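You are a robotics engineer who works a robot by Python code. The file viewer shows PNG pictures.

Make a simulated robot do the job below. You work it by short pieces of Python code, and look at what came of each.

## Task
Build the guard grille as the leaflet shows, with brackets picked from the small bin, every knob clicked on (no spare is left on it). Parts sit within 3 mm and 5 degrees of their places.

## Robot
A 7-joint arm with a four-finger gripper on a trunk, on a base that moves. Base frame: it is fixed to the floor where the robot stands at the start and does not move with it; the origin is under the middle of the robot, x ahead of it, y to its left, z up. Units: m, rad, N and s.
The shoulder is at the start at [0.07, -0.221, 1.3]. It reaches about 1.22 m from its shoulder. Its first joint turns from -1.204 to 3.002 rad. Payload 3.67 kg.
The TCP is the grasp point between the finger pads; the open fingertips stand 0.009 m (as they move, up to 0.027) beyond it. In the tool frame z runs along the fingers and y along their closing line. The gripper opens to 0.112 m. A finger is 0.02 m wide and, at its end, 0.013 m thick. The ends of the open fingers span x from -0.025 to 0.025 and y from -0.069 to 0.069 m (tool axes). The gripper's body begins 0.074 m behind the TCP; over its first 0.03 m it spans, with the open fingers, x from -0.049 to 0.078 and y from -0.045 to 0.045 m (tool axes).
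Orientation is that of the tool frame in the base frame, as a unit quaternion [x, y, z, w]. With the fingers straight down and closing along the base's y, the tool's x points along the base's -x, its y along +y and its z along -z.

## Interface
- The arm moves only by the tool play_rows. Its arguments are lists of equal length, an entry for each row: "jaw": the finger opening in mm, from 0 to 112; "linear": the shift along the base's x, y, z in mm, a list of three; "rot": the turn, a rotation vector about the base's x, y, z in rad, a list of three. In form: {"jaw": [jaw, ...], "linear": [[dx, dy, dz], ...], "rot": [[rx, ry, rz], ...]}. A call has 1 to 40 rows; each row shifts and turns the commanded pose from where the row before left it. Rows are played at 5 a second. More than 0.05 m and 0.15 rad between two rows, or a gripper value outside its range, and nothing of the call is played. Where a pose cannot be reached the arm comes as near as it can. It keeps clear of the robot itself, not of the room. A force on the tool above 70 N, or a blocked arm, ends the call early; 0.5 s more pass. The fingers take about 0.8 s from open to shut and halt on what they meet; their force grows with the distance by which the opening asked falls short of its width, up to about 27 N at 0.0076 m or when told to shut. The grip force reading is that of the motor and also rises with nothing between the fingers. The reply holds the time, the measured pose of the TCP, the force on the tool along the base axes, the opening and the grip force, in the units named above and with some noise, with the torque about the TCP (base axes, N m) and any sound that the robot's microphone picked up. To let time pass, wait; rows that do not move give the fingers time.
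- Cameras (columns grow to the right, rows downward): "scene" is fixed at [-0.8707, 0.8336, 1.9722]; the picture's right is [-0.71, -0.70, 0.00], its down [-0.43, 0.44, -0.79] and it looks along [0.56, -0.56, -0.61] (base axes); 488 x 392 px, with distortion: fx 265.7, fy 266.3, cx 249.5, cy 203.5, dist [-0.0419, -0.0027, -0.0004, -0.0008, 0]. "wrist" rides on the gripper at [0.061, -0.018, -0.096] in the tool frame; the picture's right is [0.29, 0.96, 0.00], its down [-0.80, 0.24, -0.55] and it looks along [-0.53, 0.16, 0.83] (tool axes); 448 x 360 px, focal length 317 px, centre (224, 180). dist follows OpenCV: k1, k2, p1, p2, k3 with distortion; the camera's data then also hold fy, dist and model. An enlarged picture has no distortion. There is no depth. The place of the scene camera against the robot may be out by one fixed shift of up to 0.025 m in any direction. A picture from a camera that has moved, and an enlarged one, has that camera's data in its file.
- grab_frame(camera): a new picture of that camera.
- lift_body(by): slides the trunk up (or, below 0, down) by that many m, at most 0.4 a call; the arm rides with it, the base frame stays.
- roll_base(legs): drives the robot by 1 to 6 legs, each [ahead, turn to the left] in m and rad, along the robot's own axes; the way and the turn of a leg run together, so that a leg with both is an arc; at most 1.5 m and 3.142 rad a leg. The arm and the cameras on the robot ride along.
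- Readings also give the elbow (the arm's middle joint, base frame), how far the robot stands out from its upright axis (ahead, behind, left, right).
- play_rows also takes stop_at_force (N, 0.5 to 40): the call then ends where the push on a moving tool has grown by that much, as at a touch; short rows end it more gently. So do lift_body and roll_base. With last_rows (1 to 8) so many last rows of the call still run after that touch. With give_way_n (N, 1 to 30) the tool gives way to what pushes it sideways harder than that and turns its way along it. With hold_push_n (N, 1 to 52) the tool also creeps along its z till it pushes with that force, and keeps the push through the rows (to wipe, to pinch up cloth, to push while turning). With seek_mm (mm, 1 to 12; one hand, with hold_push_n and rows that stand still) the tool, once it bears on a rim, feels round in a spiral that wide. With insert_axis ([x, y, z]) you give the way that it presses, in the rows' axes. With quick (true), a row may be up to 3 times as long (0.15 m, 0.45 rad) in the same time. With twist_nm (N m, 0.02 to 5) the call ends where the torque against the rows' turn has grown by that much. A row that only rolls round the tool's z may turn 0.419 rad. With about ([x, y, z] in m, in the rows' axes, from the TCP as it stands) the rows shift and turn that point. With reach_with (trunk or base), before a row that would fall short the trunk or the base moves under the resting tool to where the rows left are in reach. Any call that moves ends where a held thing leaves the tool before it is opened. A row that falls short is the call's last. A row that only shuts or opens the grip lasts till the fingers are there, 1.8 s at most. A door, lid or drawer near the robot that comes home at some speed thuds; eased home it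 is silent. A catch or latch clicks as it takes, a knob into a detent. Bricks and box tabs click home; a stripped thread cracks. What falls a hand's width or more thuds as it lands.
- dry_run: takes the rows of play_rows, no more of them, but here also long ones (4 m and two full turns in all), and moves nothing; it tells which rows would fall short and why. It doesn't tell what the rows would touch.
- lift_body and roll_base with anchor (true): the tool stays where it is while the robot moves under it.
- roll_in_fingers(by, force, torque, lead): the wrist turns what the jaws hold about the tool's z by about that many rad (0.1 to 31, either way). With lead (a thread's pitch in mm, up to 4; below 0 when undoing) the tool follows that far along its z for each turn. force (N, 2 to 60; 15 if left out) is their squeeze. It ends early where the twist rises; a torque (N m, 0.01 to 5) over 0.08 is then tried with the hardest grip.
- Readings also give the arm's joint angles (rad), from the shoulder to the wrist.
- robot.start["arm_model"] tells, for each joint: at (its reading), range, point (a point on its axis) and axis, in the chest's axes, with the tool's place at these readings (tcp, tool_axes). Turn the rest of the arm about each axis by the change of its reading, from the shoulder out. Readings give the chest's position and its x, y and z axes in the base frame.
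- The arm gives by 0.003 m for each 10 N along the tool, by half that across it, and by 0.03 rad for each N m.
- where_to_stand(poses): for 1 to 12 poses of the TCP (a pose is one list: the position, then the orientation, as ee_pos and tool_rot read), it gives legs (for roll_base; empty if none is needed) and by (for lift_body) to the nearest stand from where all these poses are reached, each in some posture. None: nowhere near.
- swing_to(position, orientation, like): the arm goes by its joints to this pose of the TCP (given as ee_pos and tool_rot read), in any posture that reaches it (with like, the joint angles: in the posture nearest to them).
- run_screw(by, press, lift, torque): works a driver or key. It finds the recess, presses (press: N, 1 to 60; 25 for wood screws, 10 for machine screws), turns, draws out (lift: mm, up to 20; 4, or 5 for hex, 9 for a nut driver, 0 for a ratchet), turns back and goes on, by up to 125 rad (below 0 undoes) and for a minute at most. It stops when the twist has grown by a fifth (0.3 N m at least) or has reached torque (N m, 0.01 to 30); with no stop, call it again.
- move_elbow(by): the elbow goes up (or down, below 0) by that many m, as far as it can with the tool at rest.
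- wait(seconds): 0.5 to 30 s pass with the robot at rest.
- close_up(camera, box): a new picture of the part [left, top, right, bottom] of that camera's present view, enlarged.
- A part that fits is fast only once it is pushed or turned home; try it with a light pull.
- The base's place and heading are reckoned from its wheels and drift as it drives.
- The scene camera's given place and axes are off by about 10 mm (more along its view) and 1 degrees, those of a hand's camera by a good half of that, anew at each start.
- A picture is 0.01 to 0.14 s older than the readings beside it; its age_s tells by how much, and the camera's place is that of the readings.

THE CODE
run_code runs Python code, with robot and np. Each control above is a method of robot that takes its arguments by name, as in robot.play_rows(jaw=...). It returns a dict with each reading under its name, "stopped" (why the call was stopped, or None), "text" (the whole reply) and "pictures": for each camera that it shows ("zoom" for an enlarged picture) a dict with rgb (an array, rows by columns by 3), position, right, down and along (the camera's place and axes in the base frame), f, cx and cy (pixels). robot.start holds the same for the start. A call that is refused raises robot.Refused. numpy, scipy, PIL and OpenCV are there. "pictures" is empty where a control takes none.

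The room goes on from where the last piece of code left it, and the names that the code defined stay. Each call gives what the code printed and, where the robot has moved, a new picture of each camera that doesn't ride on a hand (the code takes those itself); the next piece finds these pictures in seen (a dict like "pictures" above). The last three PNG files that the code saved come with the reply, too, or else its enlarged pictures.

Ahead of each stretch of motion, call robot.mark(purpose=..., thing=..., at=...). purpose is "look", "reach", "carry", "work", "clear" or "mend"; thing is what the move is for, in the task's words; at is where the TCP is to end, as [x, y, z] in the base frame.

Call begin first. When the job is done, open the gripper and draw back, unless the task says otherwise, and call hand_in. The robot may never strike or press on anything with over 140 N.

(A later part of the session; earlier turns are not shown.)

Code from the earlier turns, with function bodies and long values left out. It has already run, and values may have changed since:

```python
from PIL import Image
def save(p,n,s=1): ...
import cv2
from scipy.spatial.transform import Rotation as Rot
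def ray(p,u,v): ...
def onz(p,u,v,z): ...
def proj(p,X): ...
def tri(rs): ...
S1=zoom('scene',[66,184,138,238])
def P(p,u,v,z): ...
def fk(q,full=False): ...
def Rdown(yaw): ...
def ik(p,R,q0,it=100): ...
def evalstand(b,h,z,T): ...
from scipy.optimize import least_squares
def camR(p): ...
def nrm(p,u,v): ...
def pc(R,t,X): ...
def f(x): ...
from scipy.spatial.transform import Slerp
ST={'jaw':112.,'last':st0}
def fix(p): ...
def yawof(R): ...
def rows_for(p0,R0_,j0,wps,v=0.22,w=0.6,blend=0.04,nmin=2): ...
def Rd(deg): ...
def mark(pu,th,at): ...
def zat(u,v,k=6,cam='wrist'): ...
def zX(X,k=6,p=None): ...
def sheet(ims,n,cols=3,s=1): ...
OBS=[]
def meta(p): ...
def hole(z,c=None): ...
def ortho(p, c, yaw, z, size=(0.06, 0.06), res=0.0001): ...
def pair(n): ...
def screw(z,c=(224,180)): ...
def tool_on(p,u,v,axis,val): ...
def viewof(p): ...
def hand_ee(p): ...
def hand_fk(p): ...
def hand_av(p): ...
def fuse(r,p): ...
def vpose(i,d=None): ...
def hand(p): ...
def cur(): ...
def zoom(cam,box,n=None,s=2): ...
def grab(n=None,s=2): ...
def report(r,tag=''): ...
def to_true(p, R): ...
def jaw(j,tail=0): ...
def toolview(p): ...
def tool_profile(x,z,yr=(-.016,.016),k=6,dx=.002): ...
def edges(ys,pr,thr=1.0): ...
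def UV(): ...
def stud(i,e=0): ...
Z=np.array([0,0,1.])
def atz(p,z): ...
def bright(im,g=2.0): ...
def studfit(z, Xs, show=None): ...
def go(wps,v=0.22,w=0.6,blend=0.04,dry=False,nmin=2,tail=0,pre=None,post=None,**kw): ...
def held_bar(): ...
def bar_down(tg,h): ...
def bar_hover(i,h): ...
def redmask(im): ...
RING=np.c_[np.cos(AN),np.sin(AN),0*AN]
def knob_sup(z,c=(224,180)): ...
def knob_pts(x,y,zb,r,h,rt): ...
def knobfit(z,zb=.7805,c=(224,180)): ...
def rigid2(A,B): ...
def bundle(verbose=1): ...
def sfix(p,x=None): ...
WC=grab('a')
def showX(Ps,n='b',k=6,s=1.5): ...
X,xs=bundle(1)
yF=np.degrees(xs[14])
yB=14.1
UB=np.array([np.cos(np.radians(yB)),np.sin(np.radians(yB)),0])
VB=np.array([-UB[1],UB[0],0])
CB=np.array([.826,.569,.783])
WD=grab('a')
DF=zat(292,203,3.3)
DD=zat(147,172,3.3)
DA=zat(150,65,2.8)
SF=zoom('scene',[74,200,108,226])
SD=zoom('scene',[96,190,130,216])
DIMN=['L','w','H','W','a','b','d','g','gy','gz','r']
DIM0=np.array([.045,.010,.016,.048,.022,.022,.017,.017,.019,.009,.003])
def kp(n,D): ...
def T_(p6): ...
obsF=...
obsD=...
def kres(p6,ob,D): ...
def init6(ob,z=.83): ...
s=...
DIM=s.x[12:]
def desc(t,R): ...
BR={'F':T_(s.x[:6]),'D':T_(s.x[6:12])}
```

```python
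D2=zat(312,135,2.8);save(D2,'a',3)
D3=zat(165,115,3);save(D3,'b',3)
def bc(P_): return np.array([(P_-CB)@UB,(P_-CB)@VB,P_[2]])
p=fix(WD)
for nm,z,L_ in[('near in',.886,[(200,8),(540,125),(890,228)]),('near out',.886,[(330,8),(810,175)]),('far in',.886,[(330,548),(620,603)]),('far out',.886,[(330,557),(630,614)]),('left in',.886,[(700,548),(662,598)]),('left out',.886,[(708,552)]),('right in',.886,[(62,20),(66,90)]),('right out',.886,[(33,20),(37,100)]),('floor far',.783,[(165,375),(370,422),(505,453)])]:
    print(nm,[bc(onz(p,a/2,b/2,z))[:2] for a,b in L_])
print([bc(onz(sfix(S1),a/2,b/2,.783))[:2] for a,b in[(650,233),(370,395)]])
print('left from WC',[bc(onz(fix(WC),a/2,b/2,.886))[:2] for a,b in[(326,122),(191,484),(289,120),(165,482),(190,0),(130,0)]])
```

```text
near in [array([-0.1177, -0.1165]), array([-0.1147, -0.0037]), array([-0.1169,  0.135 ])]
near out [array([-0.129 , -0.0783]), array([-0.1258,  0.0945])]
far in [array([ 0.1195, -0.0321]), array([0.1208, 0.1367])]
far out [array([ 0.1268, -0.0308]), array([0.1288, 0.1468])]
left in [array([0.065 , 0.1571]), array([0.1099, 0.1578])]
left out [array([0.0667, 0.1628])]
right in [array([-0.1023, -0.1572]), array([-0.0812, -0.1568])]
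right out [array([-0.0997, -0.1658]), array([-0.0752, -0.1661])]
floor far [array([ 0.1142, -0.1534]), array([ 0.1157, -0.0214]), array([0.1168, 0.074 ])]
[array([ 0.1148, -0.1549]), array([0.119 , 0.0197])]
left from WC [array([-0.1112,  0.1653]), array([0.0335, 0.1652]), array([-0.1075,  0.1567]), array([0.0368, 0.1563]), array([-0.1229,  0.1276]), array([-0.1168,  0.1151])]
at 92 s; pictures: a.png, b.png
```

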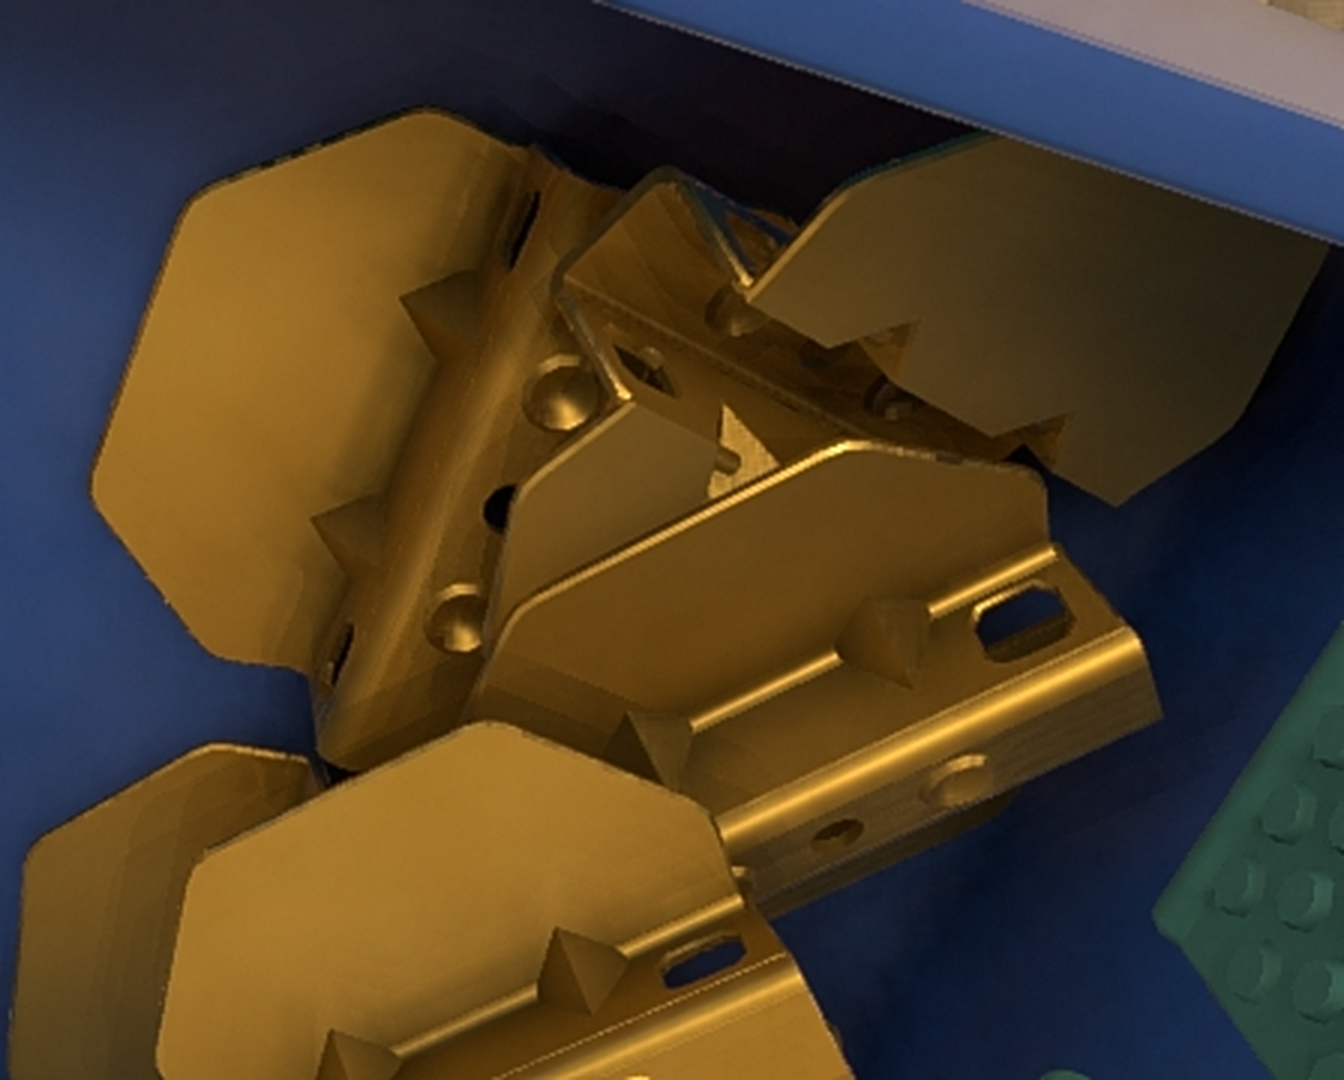

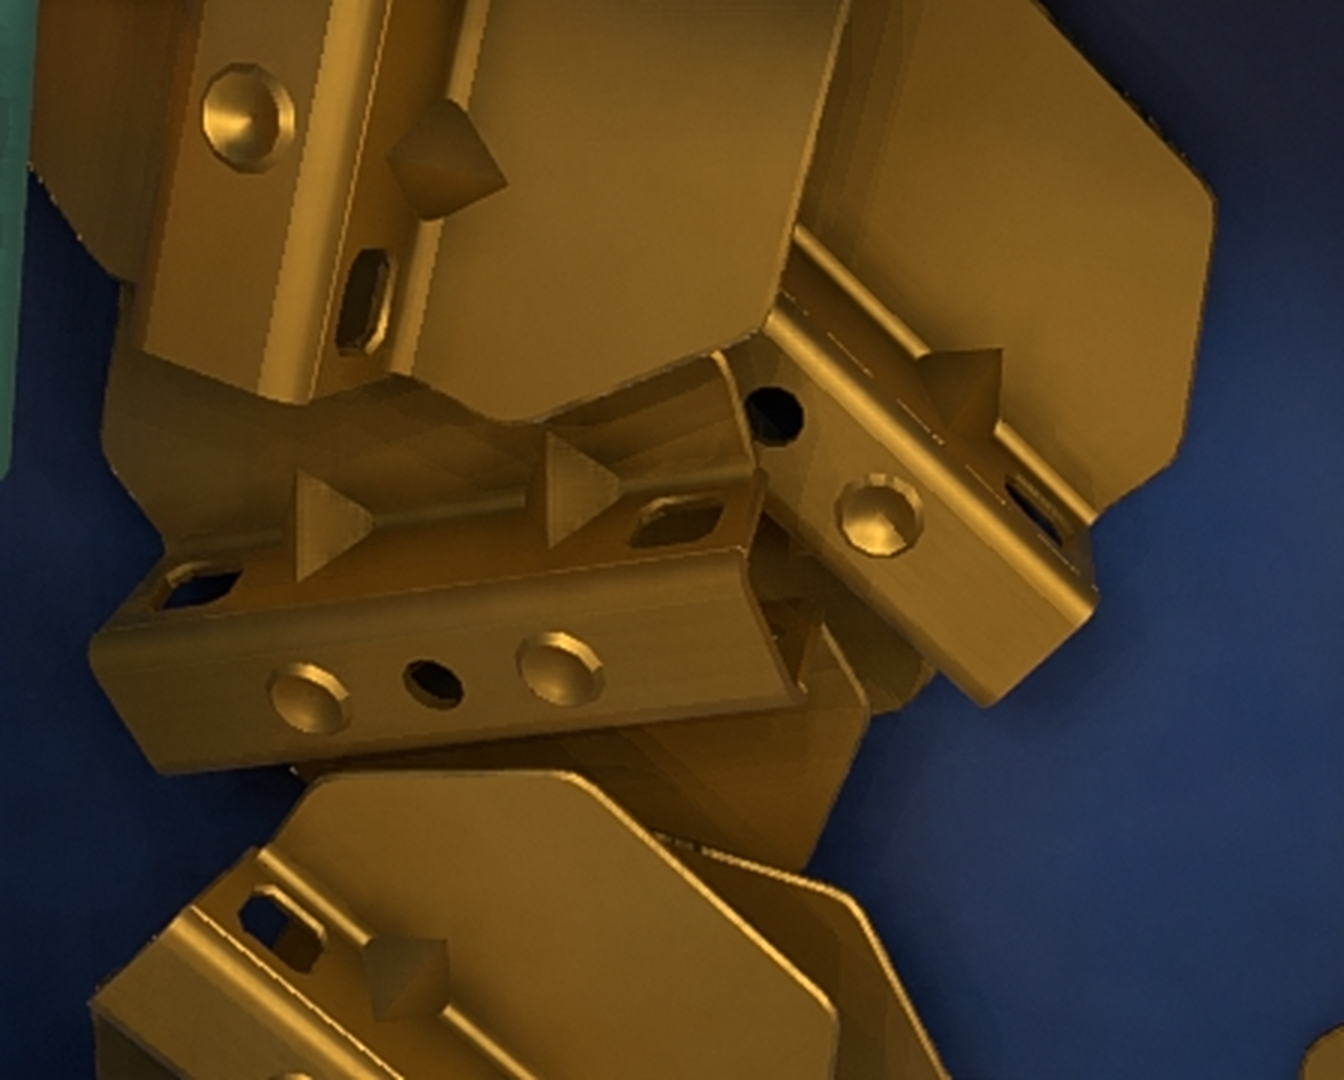

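```python
DIM=np.array([.0402,.010,.0197,.0477,.0208,.0237,.016,.016,.0176,.0106,.0035])
def fitb(ob,x0=None,flat=False):
    if x0 is None: x0=init6(ob)
    s=least_squares(lambda x:np.r_[kres(x,ob,DIM),([(x[2]-.8045)/.001]+list(T_(x)[1][:2,2]/.01)) if flat else []],x0,x_scale=1e-2,loss='soft_l1');t,R=T_(s.x)
    print(desc(t,R),'res %.2f max %.1f'%(s.fun.std(),np.abs(s.fun).max()),'bin',bc(t),'zmin %.4f'%(bpts()@R.T+t)[:,2].min());return t,R
def wire():
    L,w,H,W,a,b,d,g,gy,gz,r=DIM;S=[]
    for sy in(1,-1):
        S.append([[-L,sy*w,-H],[-L,sy*b,-H],[-a,sy*W,-H],[a,sy*W,-H],[L,sy*b,-H],[L,sy*w,-H]])
        S.append([[-L,sy*w,-r],[L,sy*w,-r]])
    for sx in(1,-1):
        S.append([[sx*L,w,-H],[sx*L,w,-r],[sx*L,w-1*r,0],[sx*L,-w+r,0],[sx*L,-w,-r],[sx*L,-w,-H]]);S.append(np.r_[RING[::6],RING[:1]]*.005+[sx*d,0,0])
    S.append(np.r_[RING[::6],RING[:1]]*.0036);return [np.array(x,float) for x in S]
def bpts(st=.003):
    L,w,H,W,a,b=DIM[:6];P_=[]
    for x in np.linspace(-L,L,int(2*L/st)+1):
        ym=W if abs(x)<a else W-(abs(x)-a)*(W-b)/(L-a)
        for sy in(1,-1):
            P_+=[[x,sy*y,-H-.0007] for y in np.linspace(w,ym,max(2,int((ym-w)/st)+1))]+[[x,sy*w,-z] for z in np.linspace(0,H,7)]
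        P_+=[[x,y,0] for y in np.linspace(-w,w,7)]
    return np.array(P_)
def overlay(p,Bs,n=None,s=2):
    im=cv2.resize(p['rgb'],None,fx=s,fy=s,interpolation=cv2.INTER_CUBIC);cols=[(0,255,0),(255,0,255),(0,255,255),(255,80,80),(255,255,255)]
    for i,(k,(t,R)) in enumerate(Bs.items()):
        for w_ in wire(): cv2.polylines(im,[np.round(proj(p,w_@R.T+t)*s-.5).astype(np.int32)],False,cols[i%5],1)
        u,v=proj(p,t)[0]*s;cv2.putText(im,k,(int(u)+8,int(v)-8),0,.7,cols[i%5],2)
    if n: Image.fromarray(im).save(n+'.png')
    return im
BR['F']=fitb(obsF);BR['D']=fitb(obsD)
BR['A']=fitb([(fix(DA),3,{'h':(432,406),'d+':(402,566),'d-':(462,242),'o++':(888,762),'o-+':(985,372),'c++':(655,855),'g++':(645,627),'g-+':(711,319),'u++':(530,603),'u-+':(595,288),'w++':(457,830),'t+-':(305,785),'c+-':(265,710)})])
BR['B']=fitb([(fix(D3),3,{'h':(775,416),'d+':(880,514),'o++':(1217,195),'c++':(1180,458),'g++':(1002,349),'w++':(1097,588),'t+-':(985,708)})])
BR['C']=fitb([(fix(D3),3,{'h':(434,684),'d+':(561,668),'d-':(310,698),'g++':(547,432),'g-+':(298,470),'u++':(551,548),'u-+':(299,580),'w++':(742,547),'w-+':(97,634),'t--':(165,773),'c++':(720,351),'c-+':(103,455),'c+-':(870,708)})])
BR['H']=fitb([(fix(D2),3,{'h':(838,834),'d+':(957,781),'o++':(853,440),'o-+':(514,605),'c++':(1047,476),'g++':(868,596),'u++':(910,688),'g-+':(626,712),'w++':(1128,627),'t+-':(1162,716)})])
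BR['I']=fitb([(fix(D2),3,{'h':(507,509),'d+':(562,393),'d-':(462,617),'o++':(188,198),'o-+':(89,492),'c++':(428,106),'c-+':(210,658),'g++':(400,298),'g-+':(312,519)})])
BR['E']=fitb([(fix(DD),3,{'o-+':(1047,368),'o++':(1192,648),'c++':(1080,803),'w++':(955,918),'t+-':(820,965)})],np.r_[BR['D'][0],0,0,1.],True)
BR['G']=fitb([(fix(DF),3,{'c++':(322,106),'o++':(112,232),'o-+':(87,497),'c-+':(252,617)})],np.r_[BR['F'][0],0,0,3.3],True)
overlay(fix(WD),BR,'a',3);overlay(sfix(S1),BR,'b',2);
```

```text
p [0.8307 0.6546 0.8493] yaw 152.1 tilt 10.5 n [-0.063  -0.1719  0.9831] res 0.74 max 2.3 bin [0.0254 0.0819 0.8493] zmin 0.8201
p [0.9029 0.5019 0.831 ] yaw 72.7 tilt 6.6 n [ 0.0834 -0.0787  0.9934] res 0.64 max 2.3 bin [ 0.0582 -0.0838  0.831 ] zmin 0.8049
p [0.779  0.4389 0.8256] yaw 12.1 tilt 19.0 n [-0.0921 -0.3114  0.9458] res 1.69 max 5.0 bin [-0.0773 -0.1148  0.8256] zmin 0.7897
p [0.8036 0.4993 0.8065] yaw 74.3 tilt 1.0 n [-0.0165  0.0077  0.9998] res 0.63 max 1.4 bin [-0.0387 -0.0621  0.8065] zmin 0.7852
p [0.8483 0.4794 0.814 ] yaw 133.0 tilt 14.5 n [ 0.2498 -0.0267  0.9679] res 1.13 max 3.4 bin [-0.0002 -0.0924  0.814 ] zmin 0.7825
p [0.7816 0.6737 0.8243] yaw 152.5 tilt 23.4 n [0.1981 0.3443 0.9177] res 0.90 max 1.5 bin [-0.0175  0.1124  0.8243] zmin 0.7863
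p [0.7729 0.62   0.8018] yaw -165.5 tilt 0.5 n [-0.0044  0.0078  1.    ] res 0.51 max 1.0 bin [-0.0391  0.0624  0.8018] zmin 0.7809
p [0.9152 0.5232 0.8047] yaw 50.5 tilt 0.6 n [ 0.0084 -0.0068  0.9999] res 1.41 max 2.8 bin [ 0.0754 -0.0661  0.8047] zmin 0.7838
p [0.8531 0.6529 0.8039] yaw -152.7 tilt 0.6 n [0.0093 0.0028 1.    ] res 0.52 max 0.9 bin [0.0467 0.0748 0.8039] zmin 0.7831
at 92 s; pictures: a.png, b.png
```

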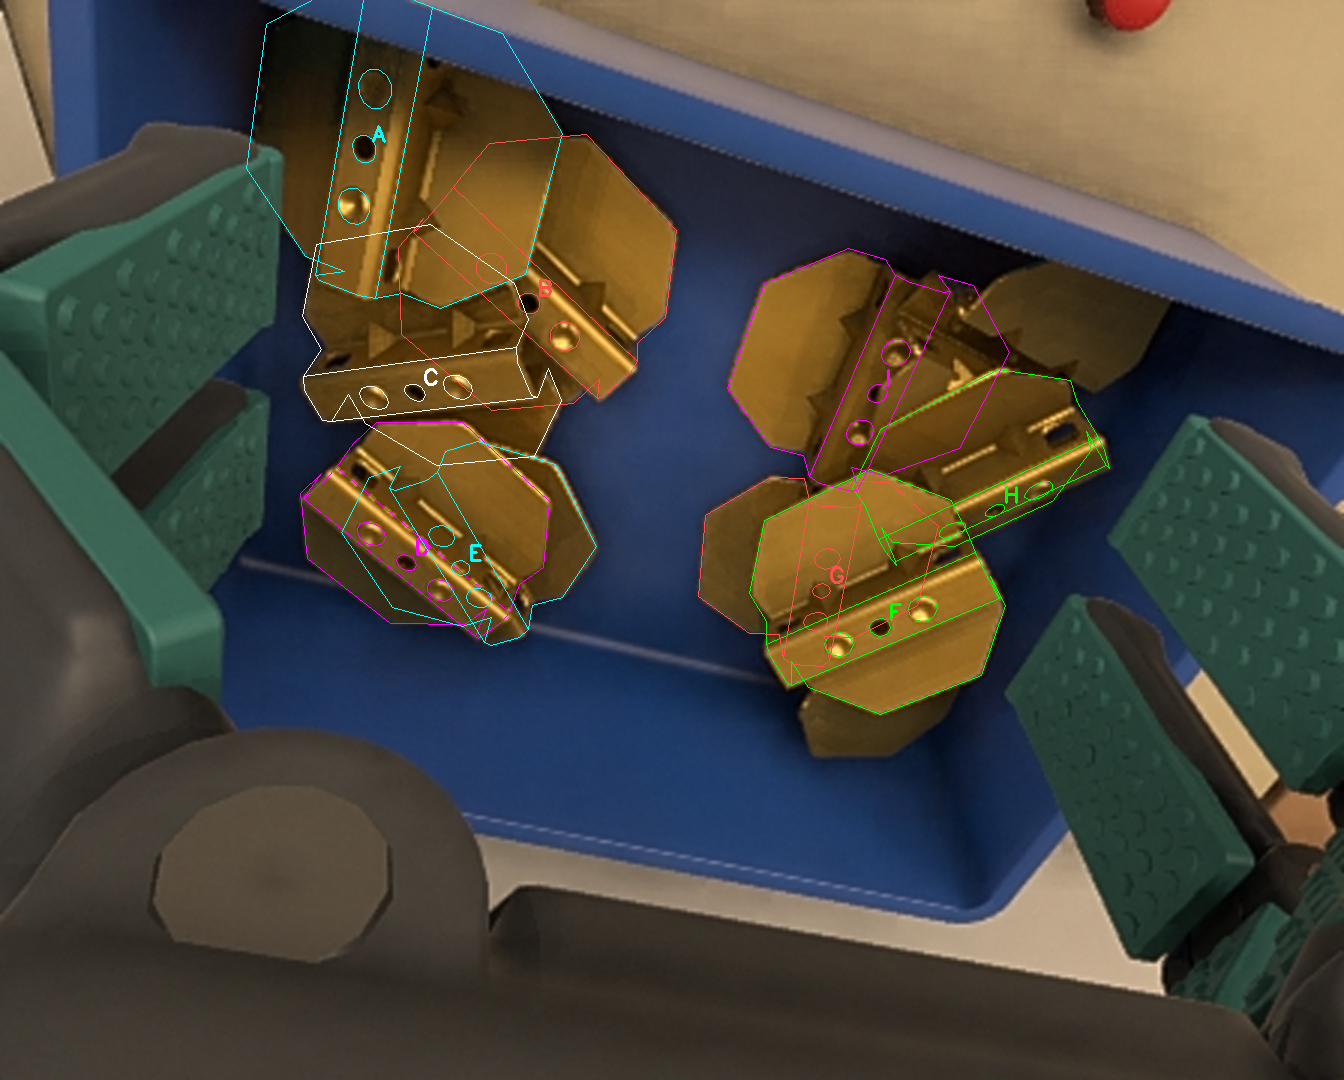

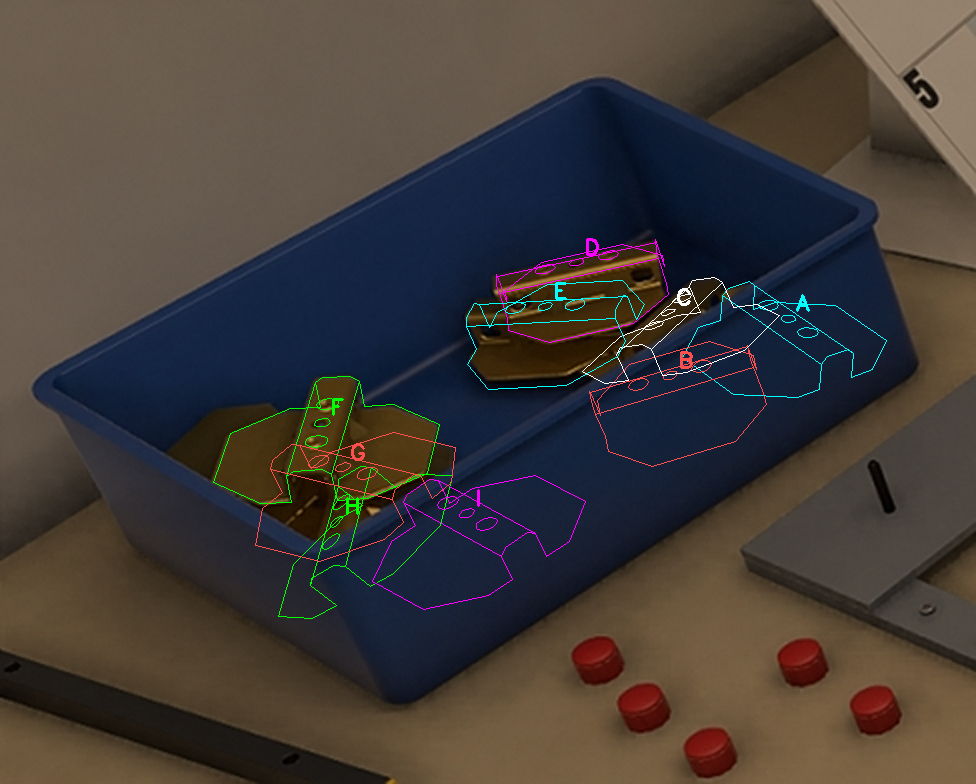

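```python
ZG=.0165
def grasp(B,ypref=0,zg=ZG):
    t,R=B;best=None
    for sgn in(1,-1):
        Rt=np.c_[sgn*R[:,0],-sgn*R[:,1],-R[:,2]];y=yawof(Rt);d=abs((y-ypref+180)%360-180)
        if best is None or d<best[0]: best=(d,Rt)
    return t+R[:,2]*zg,best[1]
def box(x,y,z,st=.004): return np.array(np.meshgrid(*[np.linspace(a,b,max(2,int(abs(b-a)/st)+1)) for a,b in(x,y,z)])).reshape(3,-1).T
def gpts(w):
    h=w/2000;P_=[]
    for sy in(1,-1):
        m=[1,sy,1];P_+=[box((-.025,.025),(h,h+.013),(0,.0265))*m,box((-.028,.028),(h,h+.022),(-.03,0))*m,box((-.028,.028),(min(h,.012),max(h+.022,.036)),(-.074,-.03))*m]
    return np.vstack(P_),box((-.049,.078),(-.045,.045),(-.104,-.074))
def wall_clear(Pw):
    q=np.c_[(Pw-CB)@UB,(Pw-CB)@VB];d=np.maximum(np.abs(q[:,0])-.117,np.abs(q[:,1])-.157);lat=np.where(d<0,-d,np.maximum(d-.009,0));return np.hypot(lat,np.maximum(Pw[:,2]-.887,0)).min()
from scipy.spatial import cKDTree
def clear(p,R,w,skip=()):
    f,b=gpts(w);f=f@R.T+p;b=b@R.T+p;tr=cKDTree(f)
    o={k:round(tr.query(bpts()@Rb.T+tb)[0].min()*1000) for k,(tb,Rb) in BR.items() if k not in skip}
    return 'finger-wall %.0f body-wall %.0f'%(wall_clear(f)*1000,wall_clear(b)*1000),{k:v for k,v in o.items() if v<12}
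gone=[]
for k,yp in[('F',0),('A',0),('D',-90),('C',-40),('B',-90),('E',30),('H',0),('G',0)]:
    p,R=grasp(BR[k],yp);gone.append(k);print(k,p,round(yawof(R)),clear(p,R,36,gone))
gp,gR=grasp(BR['F'],0);n_=-gR[:,2]
mark('reach','bracket',gp)
go([(gp+n_*.09,gR,60),(gp+n_*.04,gR,50)],v=.18)
W=grab();overlay(fix(W),{'F':BR['F']},'a',3);
```

```text
F [0.8296 0.6518 0.8655] -28 ('finger-wall 30 body-wall 60', {'H': 9})
A [0.7775 0.4337 0.8412] 12 ('finger-wall 0 body-wall 10', {})
D [0.9043 0.5006 0.8474] -107 ('finger-wall 7 body-wall 27', {})
C [0.8524 0.4789 0.8299] -47 ('finger-wall 14 body-wall 9', {'B': 7, 'E': 8})
B [0.8033 0.4994 0.823 ] -106 ('finger-wall 29 body-wall 16', {})
E [0.9153 0.5231 0.8212] 51 ('finger-wall 0 body-wall 8', {})
H [0.7849 0.6794 0.8395] -28 ('finger-wall 0 body-wall 2', {})
G [0.8532 0.653  0.8204] 27 ('finger-wall 33 body-wall 13', {})
 t 95.2 p [0.8284 0.641  0.9032] yaw -27.75 F [-0.3, 0.4, 0.2] M [-0.02, 0.0, 0.04] w 0.0498 g 0.0 q [ 1.34  0.96  1.58  1.31  1.46  1.18 -1.31]  
   err mm [ 1.3 -3.9 -1.6] mrad [-0.6  2.6  2.8]
at 95 s; pictures: scene, a.png
```

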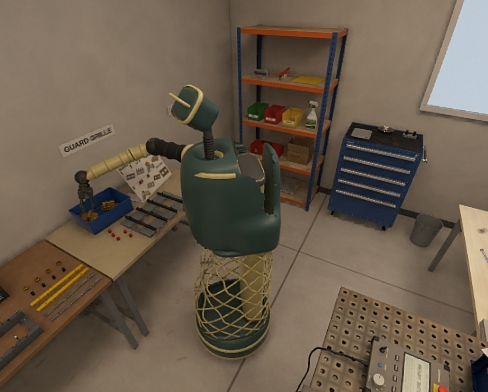

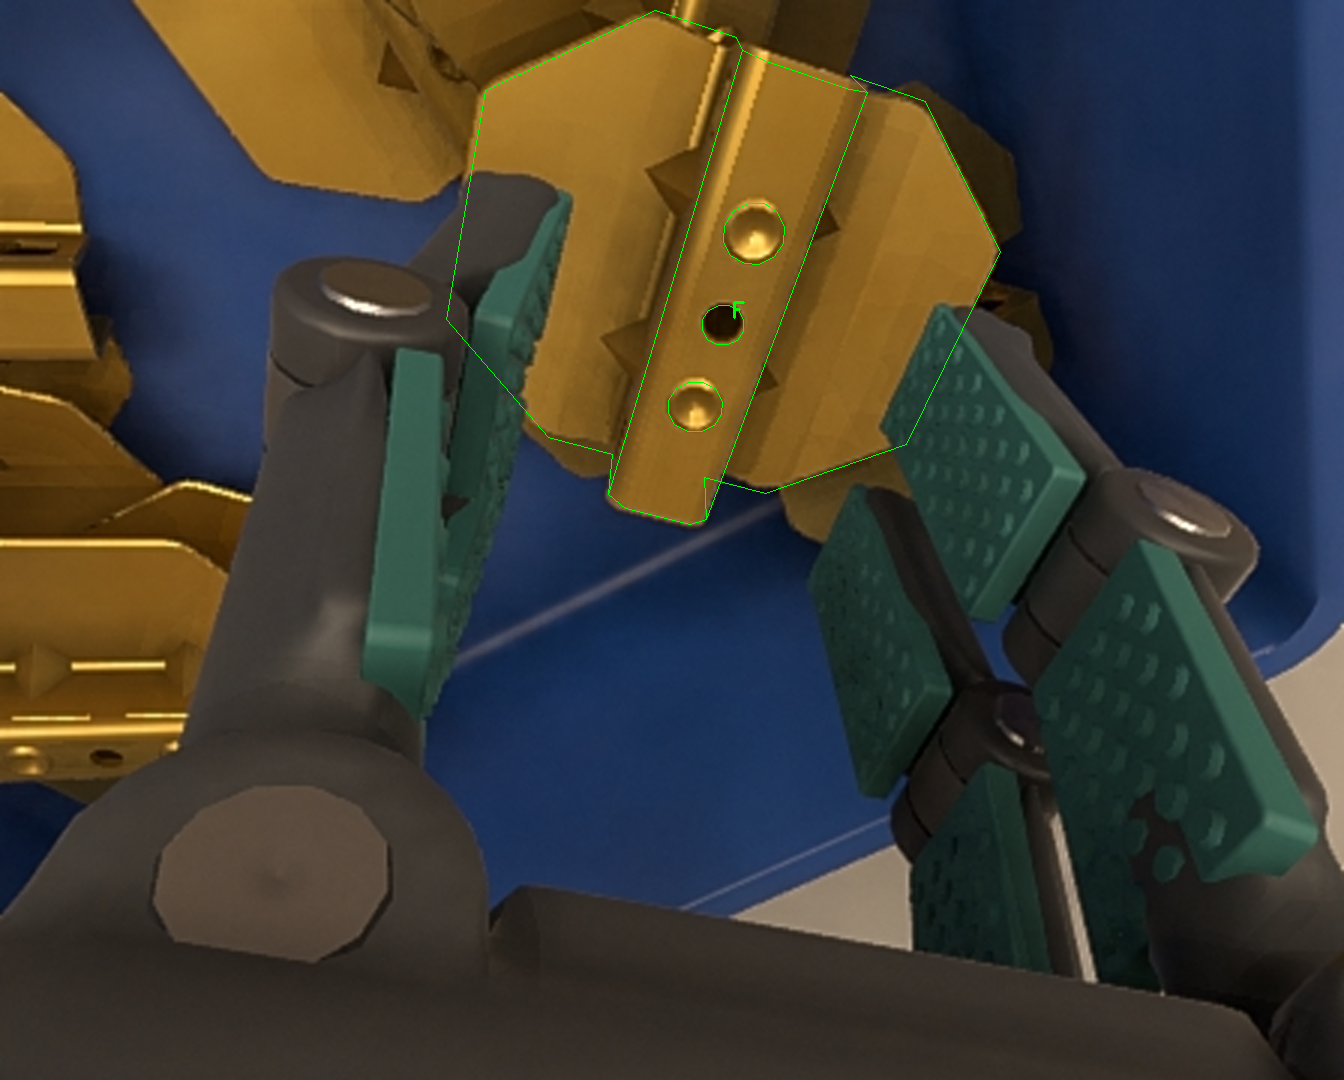

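```python
ST['cp']=ST['cp']+np.array([.0008,-.0018,0])
go([(gp,gR,36)],v=.07);jaw(0)
def inhand(B):
    t,R=cur();return R.T@(B[0]-t),R.T@B[1]
HB=inhand(BR['F']);print(HB[0],Rot.from_matrix(HB[1]).as_euler('xyz',degrees=True))
W=grab();overlay(toolview(W),{'F':HB},'a',3);
```

```text
t 96.8 p [0.8296 0.6523 0.8638] yaw -27.87 F [-0.7, -1.2, 1.1] M [-0.01, 0.0, 0.0] w 0.0367 g 0.1 q [ 1.31  0.92  1.56  1.26  1.46  1.13 -1.32]  
   err mm [-0.1  0.5 -1.7] mrad [3.5 2.2 0.7]
 t 97.5 p [0.8302 0.652  0.8666] yaw -27.90 F [-2.4, -2.5, 5.4] M [0.01, -0.02, -0.03] w 0.0205 g 26.6 q [ 1.31  0.92  1.56  1.26  1.46  1.13 -1.32]  ['mean force: [-0.27, -0.67, 2.84]']
[ 0.0004 -0.0007  0.0175] [-179.8777    0.0914    0.0271]
at 98 s; pictures: scene, a.png
```

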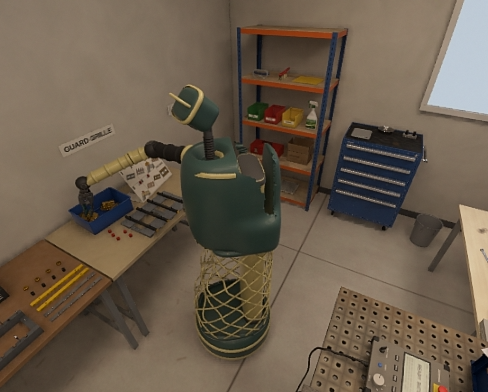

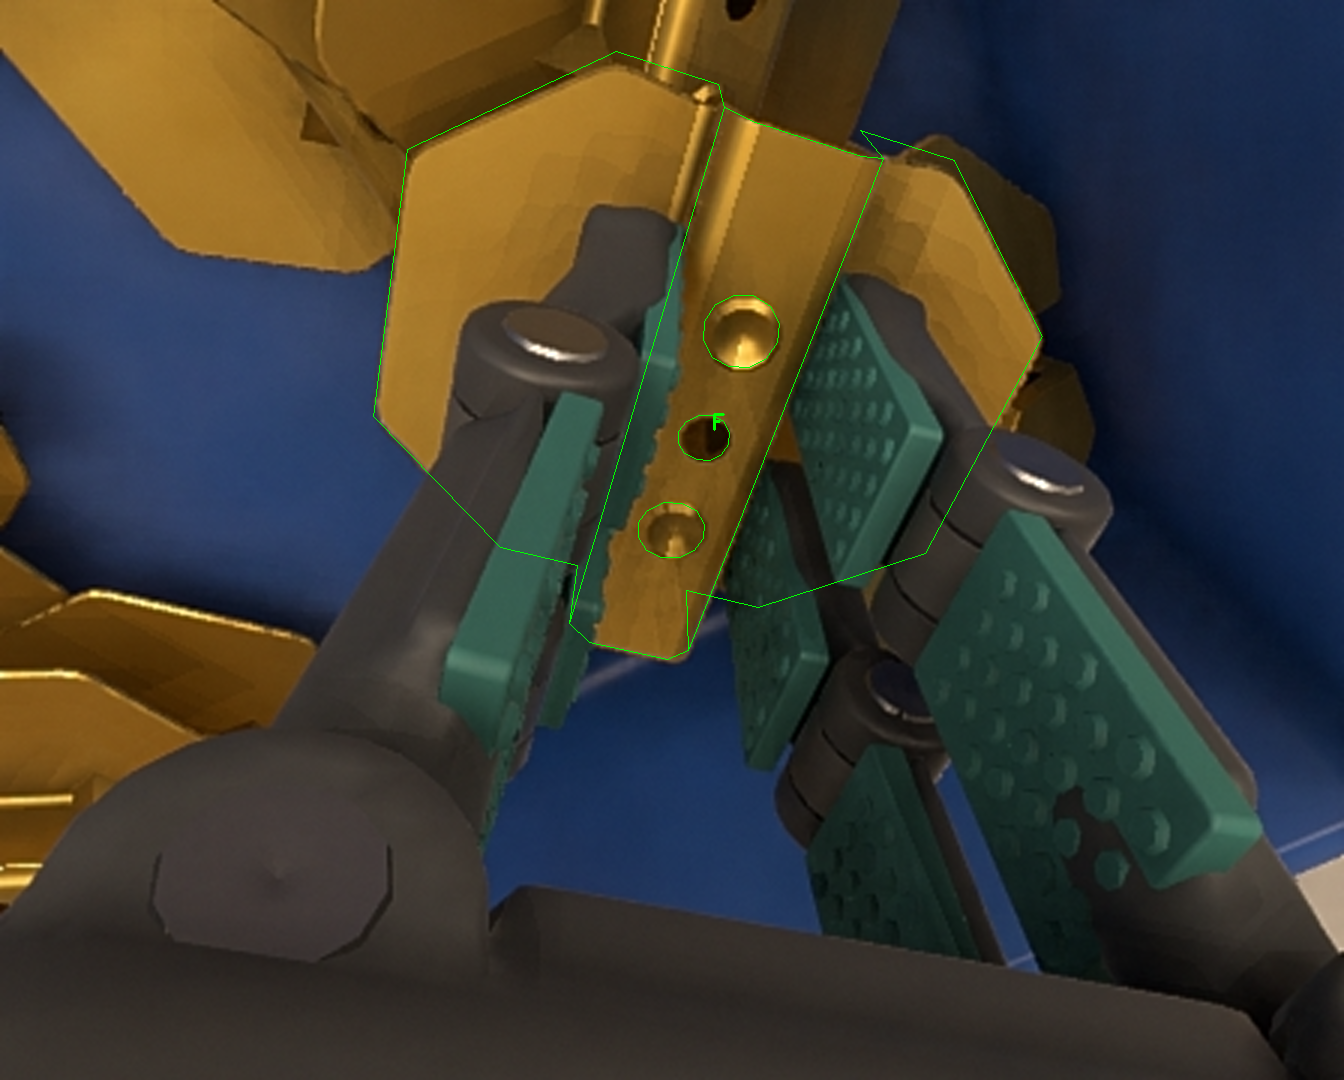

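```python
ZSEAT=.7958+.0212
def carry_b(i,e,HB,lift=None,zl=.96,yaw=None):
    yaw=yF if yaw is None else yaw
    Rt=Rd(yaw);tg=stud(i,e)-Rt@np.r_[HB[0][:2],0]
    mark('carry','bracket',atz(tg,ZSEAT+HB[0][2]))
    p0=ST['cp'];l=np.zeros(3) if lift is None else np.array(lift)
    Rm=Slerp([0,1],Rot.from_matrix([ST['cR'],Rt]))
    d=np.linalg.norm((tg-p0)[:2]);a=.10/d
    wps=[(p0+l*.7+Z*.05,ST['cR'],0),(atz(p0+l,zl),Rm(.12).as_matrix(),0),(atz(tg+(p0-tg)*min(a,.3),zl),Rm(.9).as_matrix(),0),(atz(tg,.90),Rt,0),(atz(tg,.841+HB[0][2]),Rt,0)]
    return go(wps,v=.2,w=.7,blend=.035,tail=2)
r=carry_b(1,1,HB)
W=grab();overlay(toolview(W),{'F':HB},'a',3);
HZ=zat(238,112,1.8);overlay(toolview(HZ),{'F':HB},'b',3);
```

```text
t 101.0 p [0.6304 0.4621 0.8578] yaw 17.47 F [0.0, 0.1, -1.3] M [-0.02, -0.01, -0.01] w 0.0205 g 26.8 q [ 1.31  1.24  1.43  1.95  1.34  1.25 -1.72]  ['mean force: [-0.2, 0.15, -1.49]']
   err mm [ 1.   1.4 -0.7] mrad [ 1.3 -1.1 -4.7]
at 101 s; pictures: scene, a.png, b.png
```

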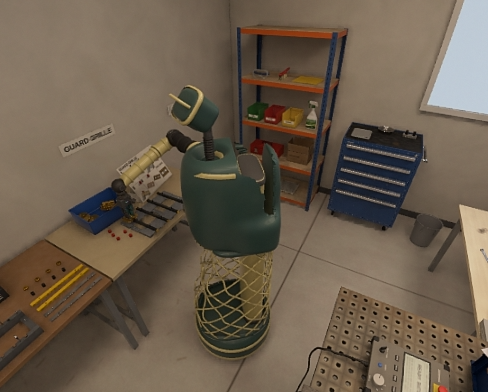

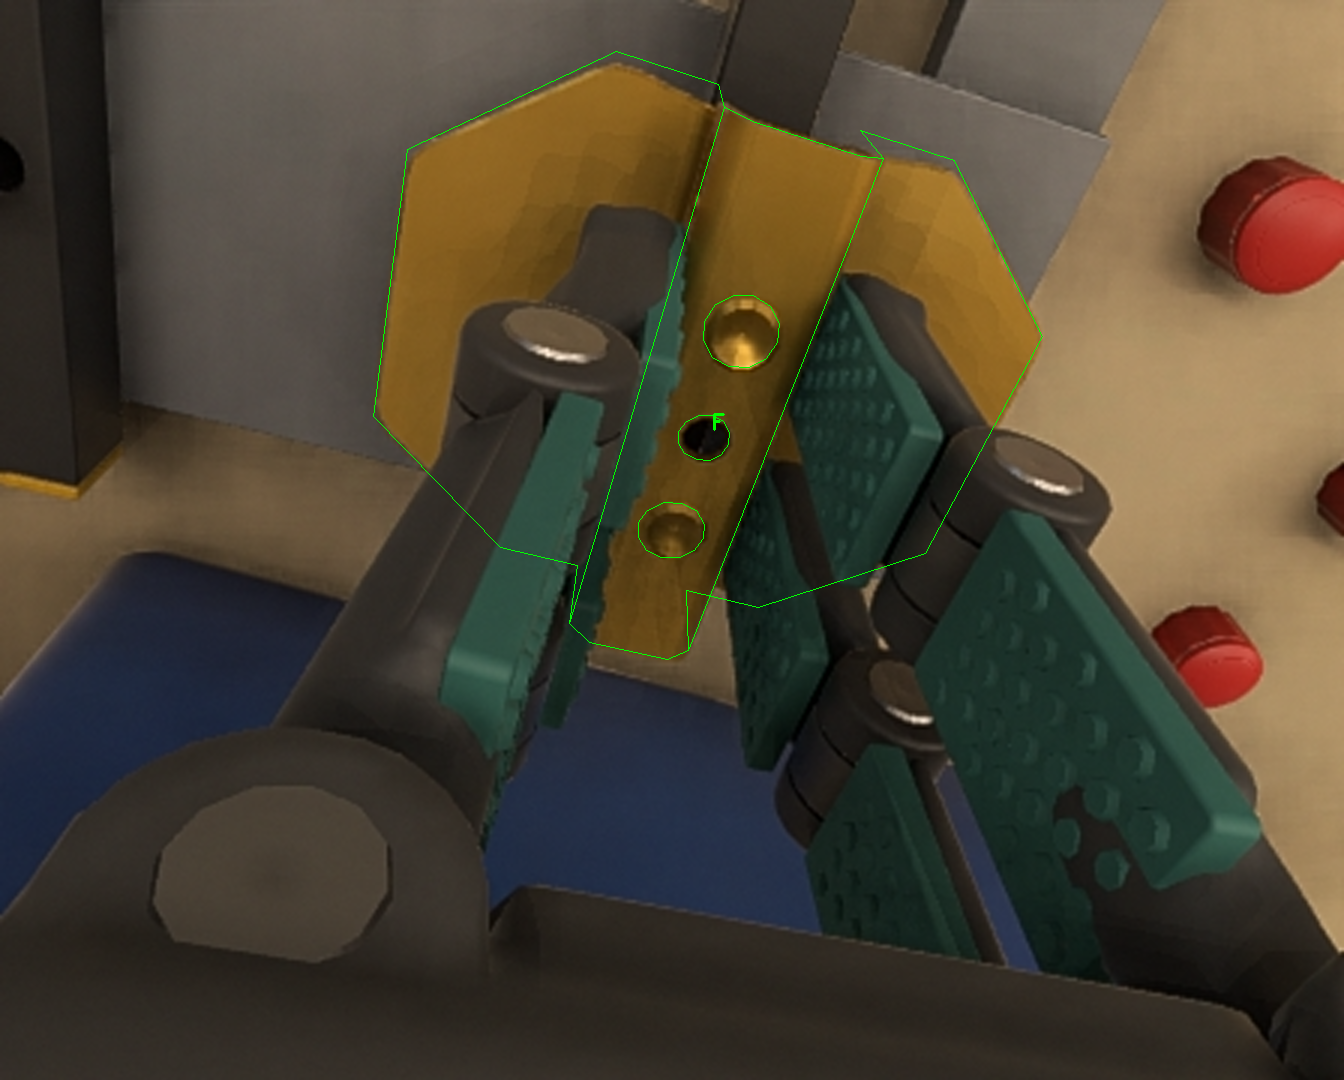

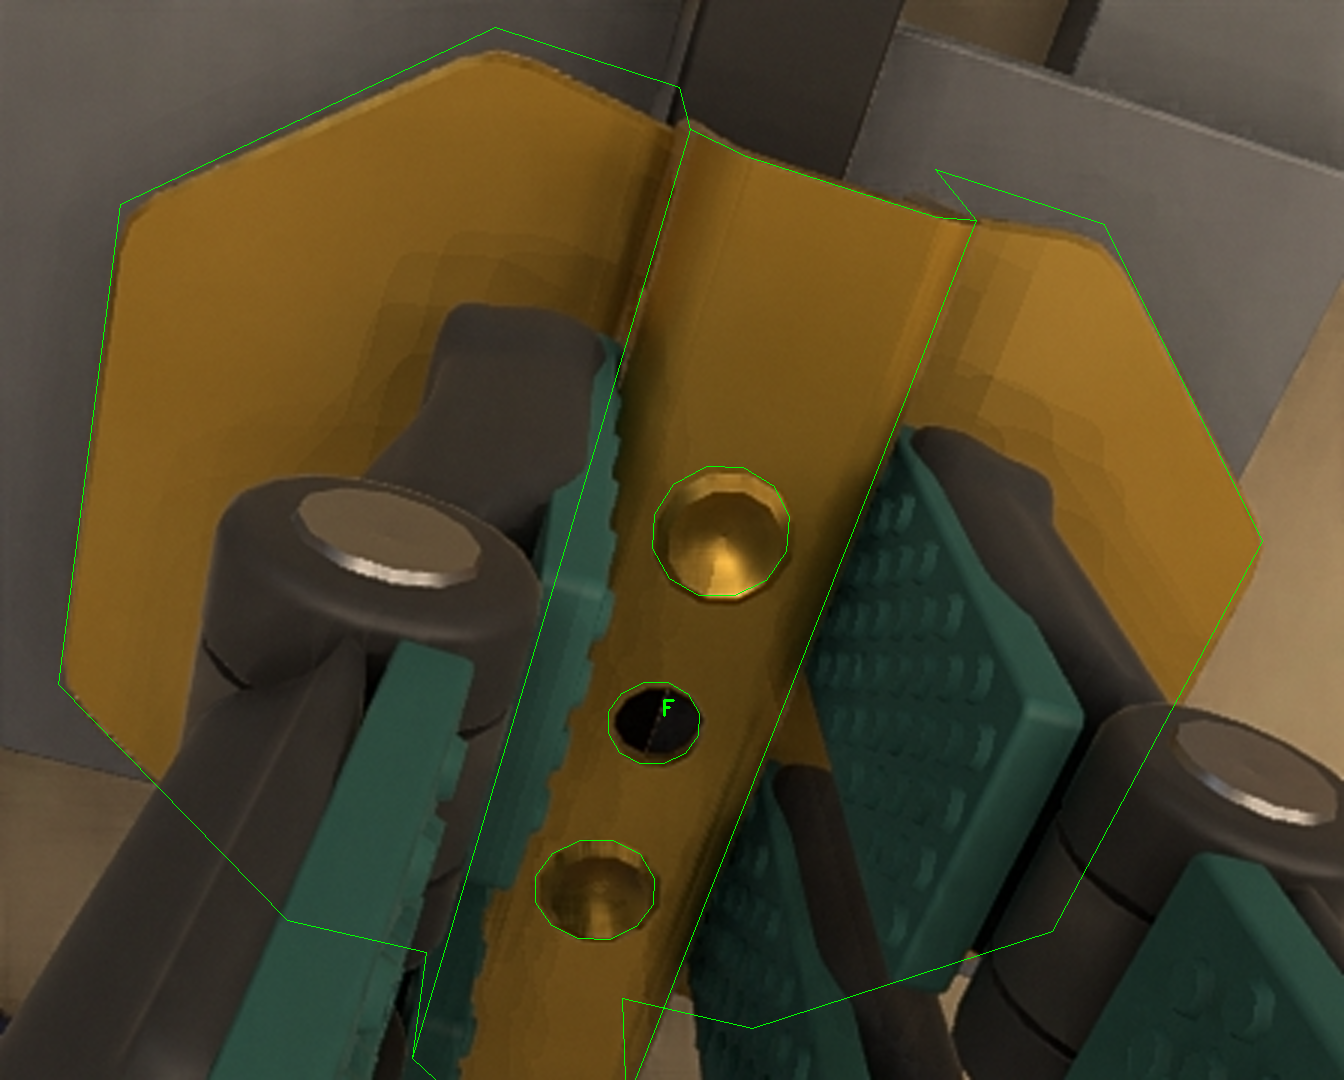

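```python
z=zX(X['k1'],4);P_,e=knobfit(z,c=proj(fix(z),X['k1']-Z*.007)[0]);print(P_-X['k1'],e)
OBS.append(('k1',meta(z),*proj(fix(z),P_+Z*.0143)[0]));X,xs=bundle(1);U,V=UV();yF=np.degrees(xs[14])
HB=(np.array([.0004,-.0004,.0175]),HB[1])
def hole_off(i,e,h):
    t,R=cur();d=t+R@h-stud(i,e);c=ST['cp']+ST['cR']@h-stud(i,e);print('true off U,V %.1f %.1f  cmd off %.1f %.1f yaw %.2f'%(d@U*1e3,d@V*1e3,c@U*1e3,c@V*1e3,yawof(R)-yF));return d,c
d,c=hole_off(1,1,HB[0])
def seat_b(i,e,h,k=.55):
    d,c=hole_off(i,e,h);a=ST['cp']-c-k*(d-c);a[2]=ST['cp'][2];zs=ZSEAT+h[2]
    r=go([(a-Z*.003,ST['cR'],0),(atz(a,zs-.003),ST['cR'],0)],v=.025,blend=.001,stop_at_force=6);print('seat expected',round(zs,4),'got',cur()[0][2]);hole_off(i,e,h);return r
r=seat_b(1,1,HB[0]);W=grab('a')
```

```text
[ 0.0015 -0.0011 -0.0143] 4.635911467687793
x [-0.0038 -0.0074  0.0077  0.0585 -0.0226 -0.0986  0.0246  0.005   0.7956  0.8272  0.7912  0.18    0.5919  0.2823  0.3099  0.105   0.0003 -0.0001  0.0001]
sd [0.001  0.001  0.0007 0.0002 0.0002 0.0002 0.0001 0.0001 0.0004 0.0003 0.0003 0.0001 0.0004 0.0003 0.0015 0.0001 0.0004 0.0003 0.0013]
rms 0.28710000875312375 big []
last view d [-0.7  0.3  0.3  0.2  0.4  0.2]
true off U,V 0.6 2.0  cmd off -0.3 0.5 yaw -0.27
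true off U,V 0.6 2.0  cmd off -0.3 0.5 yaw -0.27
 t 102.3 p [0.6312 0.4604 0.8516] yaw 17.47 F [-0.1, 0.1, -1.3] M [-0.02, -0.02, -0.01] w 0.0205 g 26.7 q [ 1.31  1.24  1.42  1.95  1.34  1.24 -1.72] STOP stopped in row 4: the force on the tool changed by as much as was asked; the commanded pose now lies on the row's line, as far along as the tool got ["stopped in row 4: the force on the tool changed by as much as was asked; the commanded pose now lies on the row's line, as far along as the tool got"]
   err mm [ 1.6  1.1 20.1] mrad [-0.  -2.2 -4.8]
seat expected 0.8345 got 0.8516452451166642
true off U,V 1.4 -0.3  cmd off -0.5 -0.8 yaw -0.29
at 102 s; pictures: scene, a.png
```

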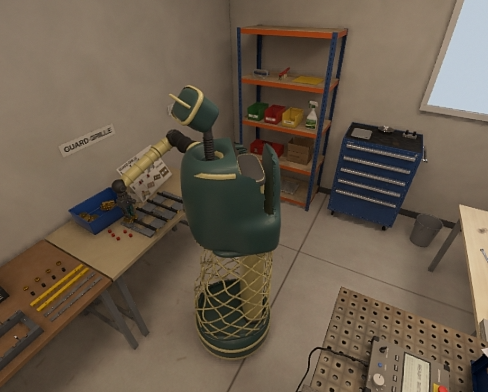

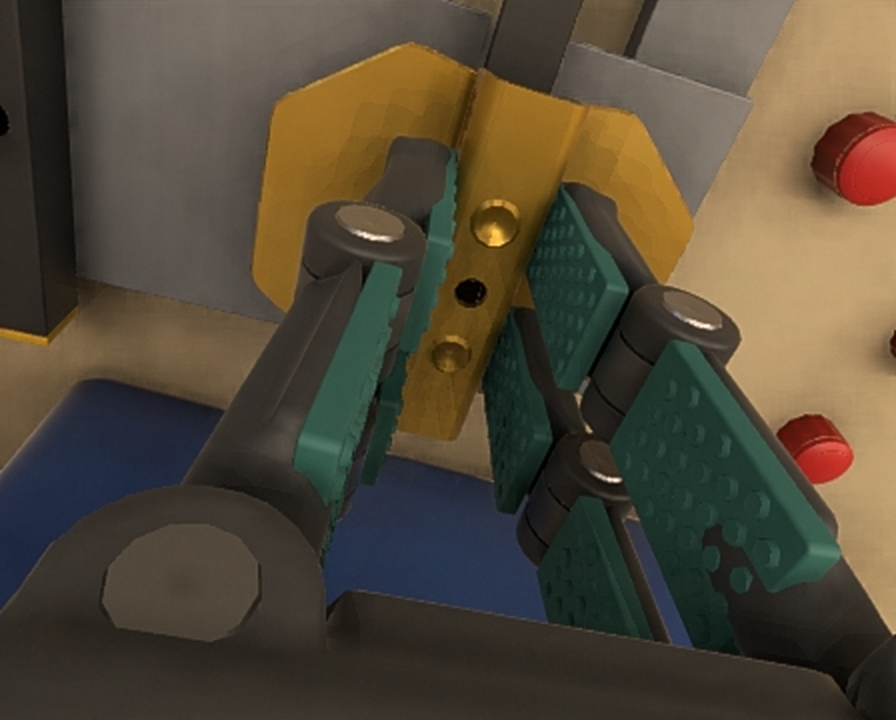

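```python
OBS.pop();X,xs=bundle(0);U,V=UV();yF=np.degrees(xs[14]);hole_off(1,1,HB[0])
t,R=cur();zb=t[2]-.8108
for x in(.046,.05): print(x,[(float(a),b) for a,b in edges(*tool_profile(x,zb,k=4,dx=.001),.5)])
z=zat(235,146,6);im=bright(z['rgb'],2.5);u,v=proj(fix(z),stud(1,1))[0];cv2.drawMarker(im,(int(u),int(v)),(0,255,0),0,14)
z2=zat(265,35,4);z3=zat(20,150,4)
sheet([im,bright(z2['rgb'],1.5)],'a',2,1.5);zoom('scene',[118,200,148,225],'b')
```

```text
true off U,V 1.7 -0.5  cmd off -0.2 -1.0 yaw -0.28
0.046 [(-10.35, -1.6), (-10.05, 1.4), (-9.55, 0.8), (-8.85, -5.1), (-8.2, 1.3), (5.65, -1.4), (5.9, 5.5), (6.15, -1.0), (8.3, 0.7)]
0.05 [(-10.4, 2.0), (-8.9, -7.3), (-8.2, 1.5), (5.6, -1.5), (5.9, 5.2), (6.15, -0.6)]
at 102 s; pictures: a.png, b.png
```

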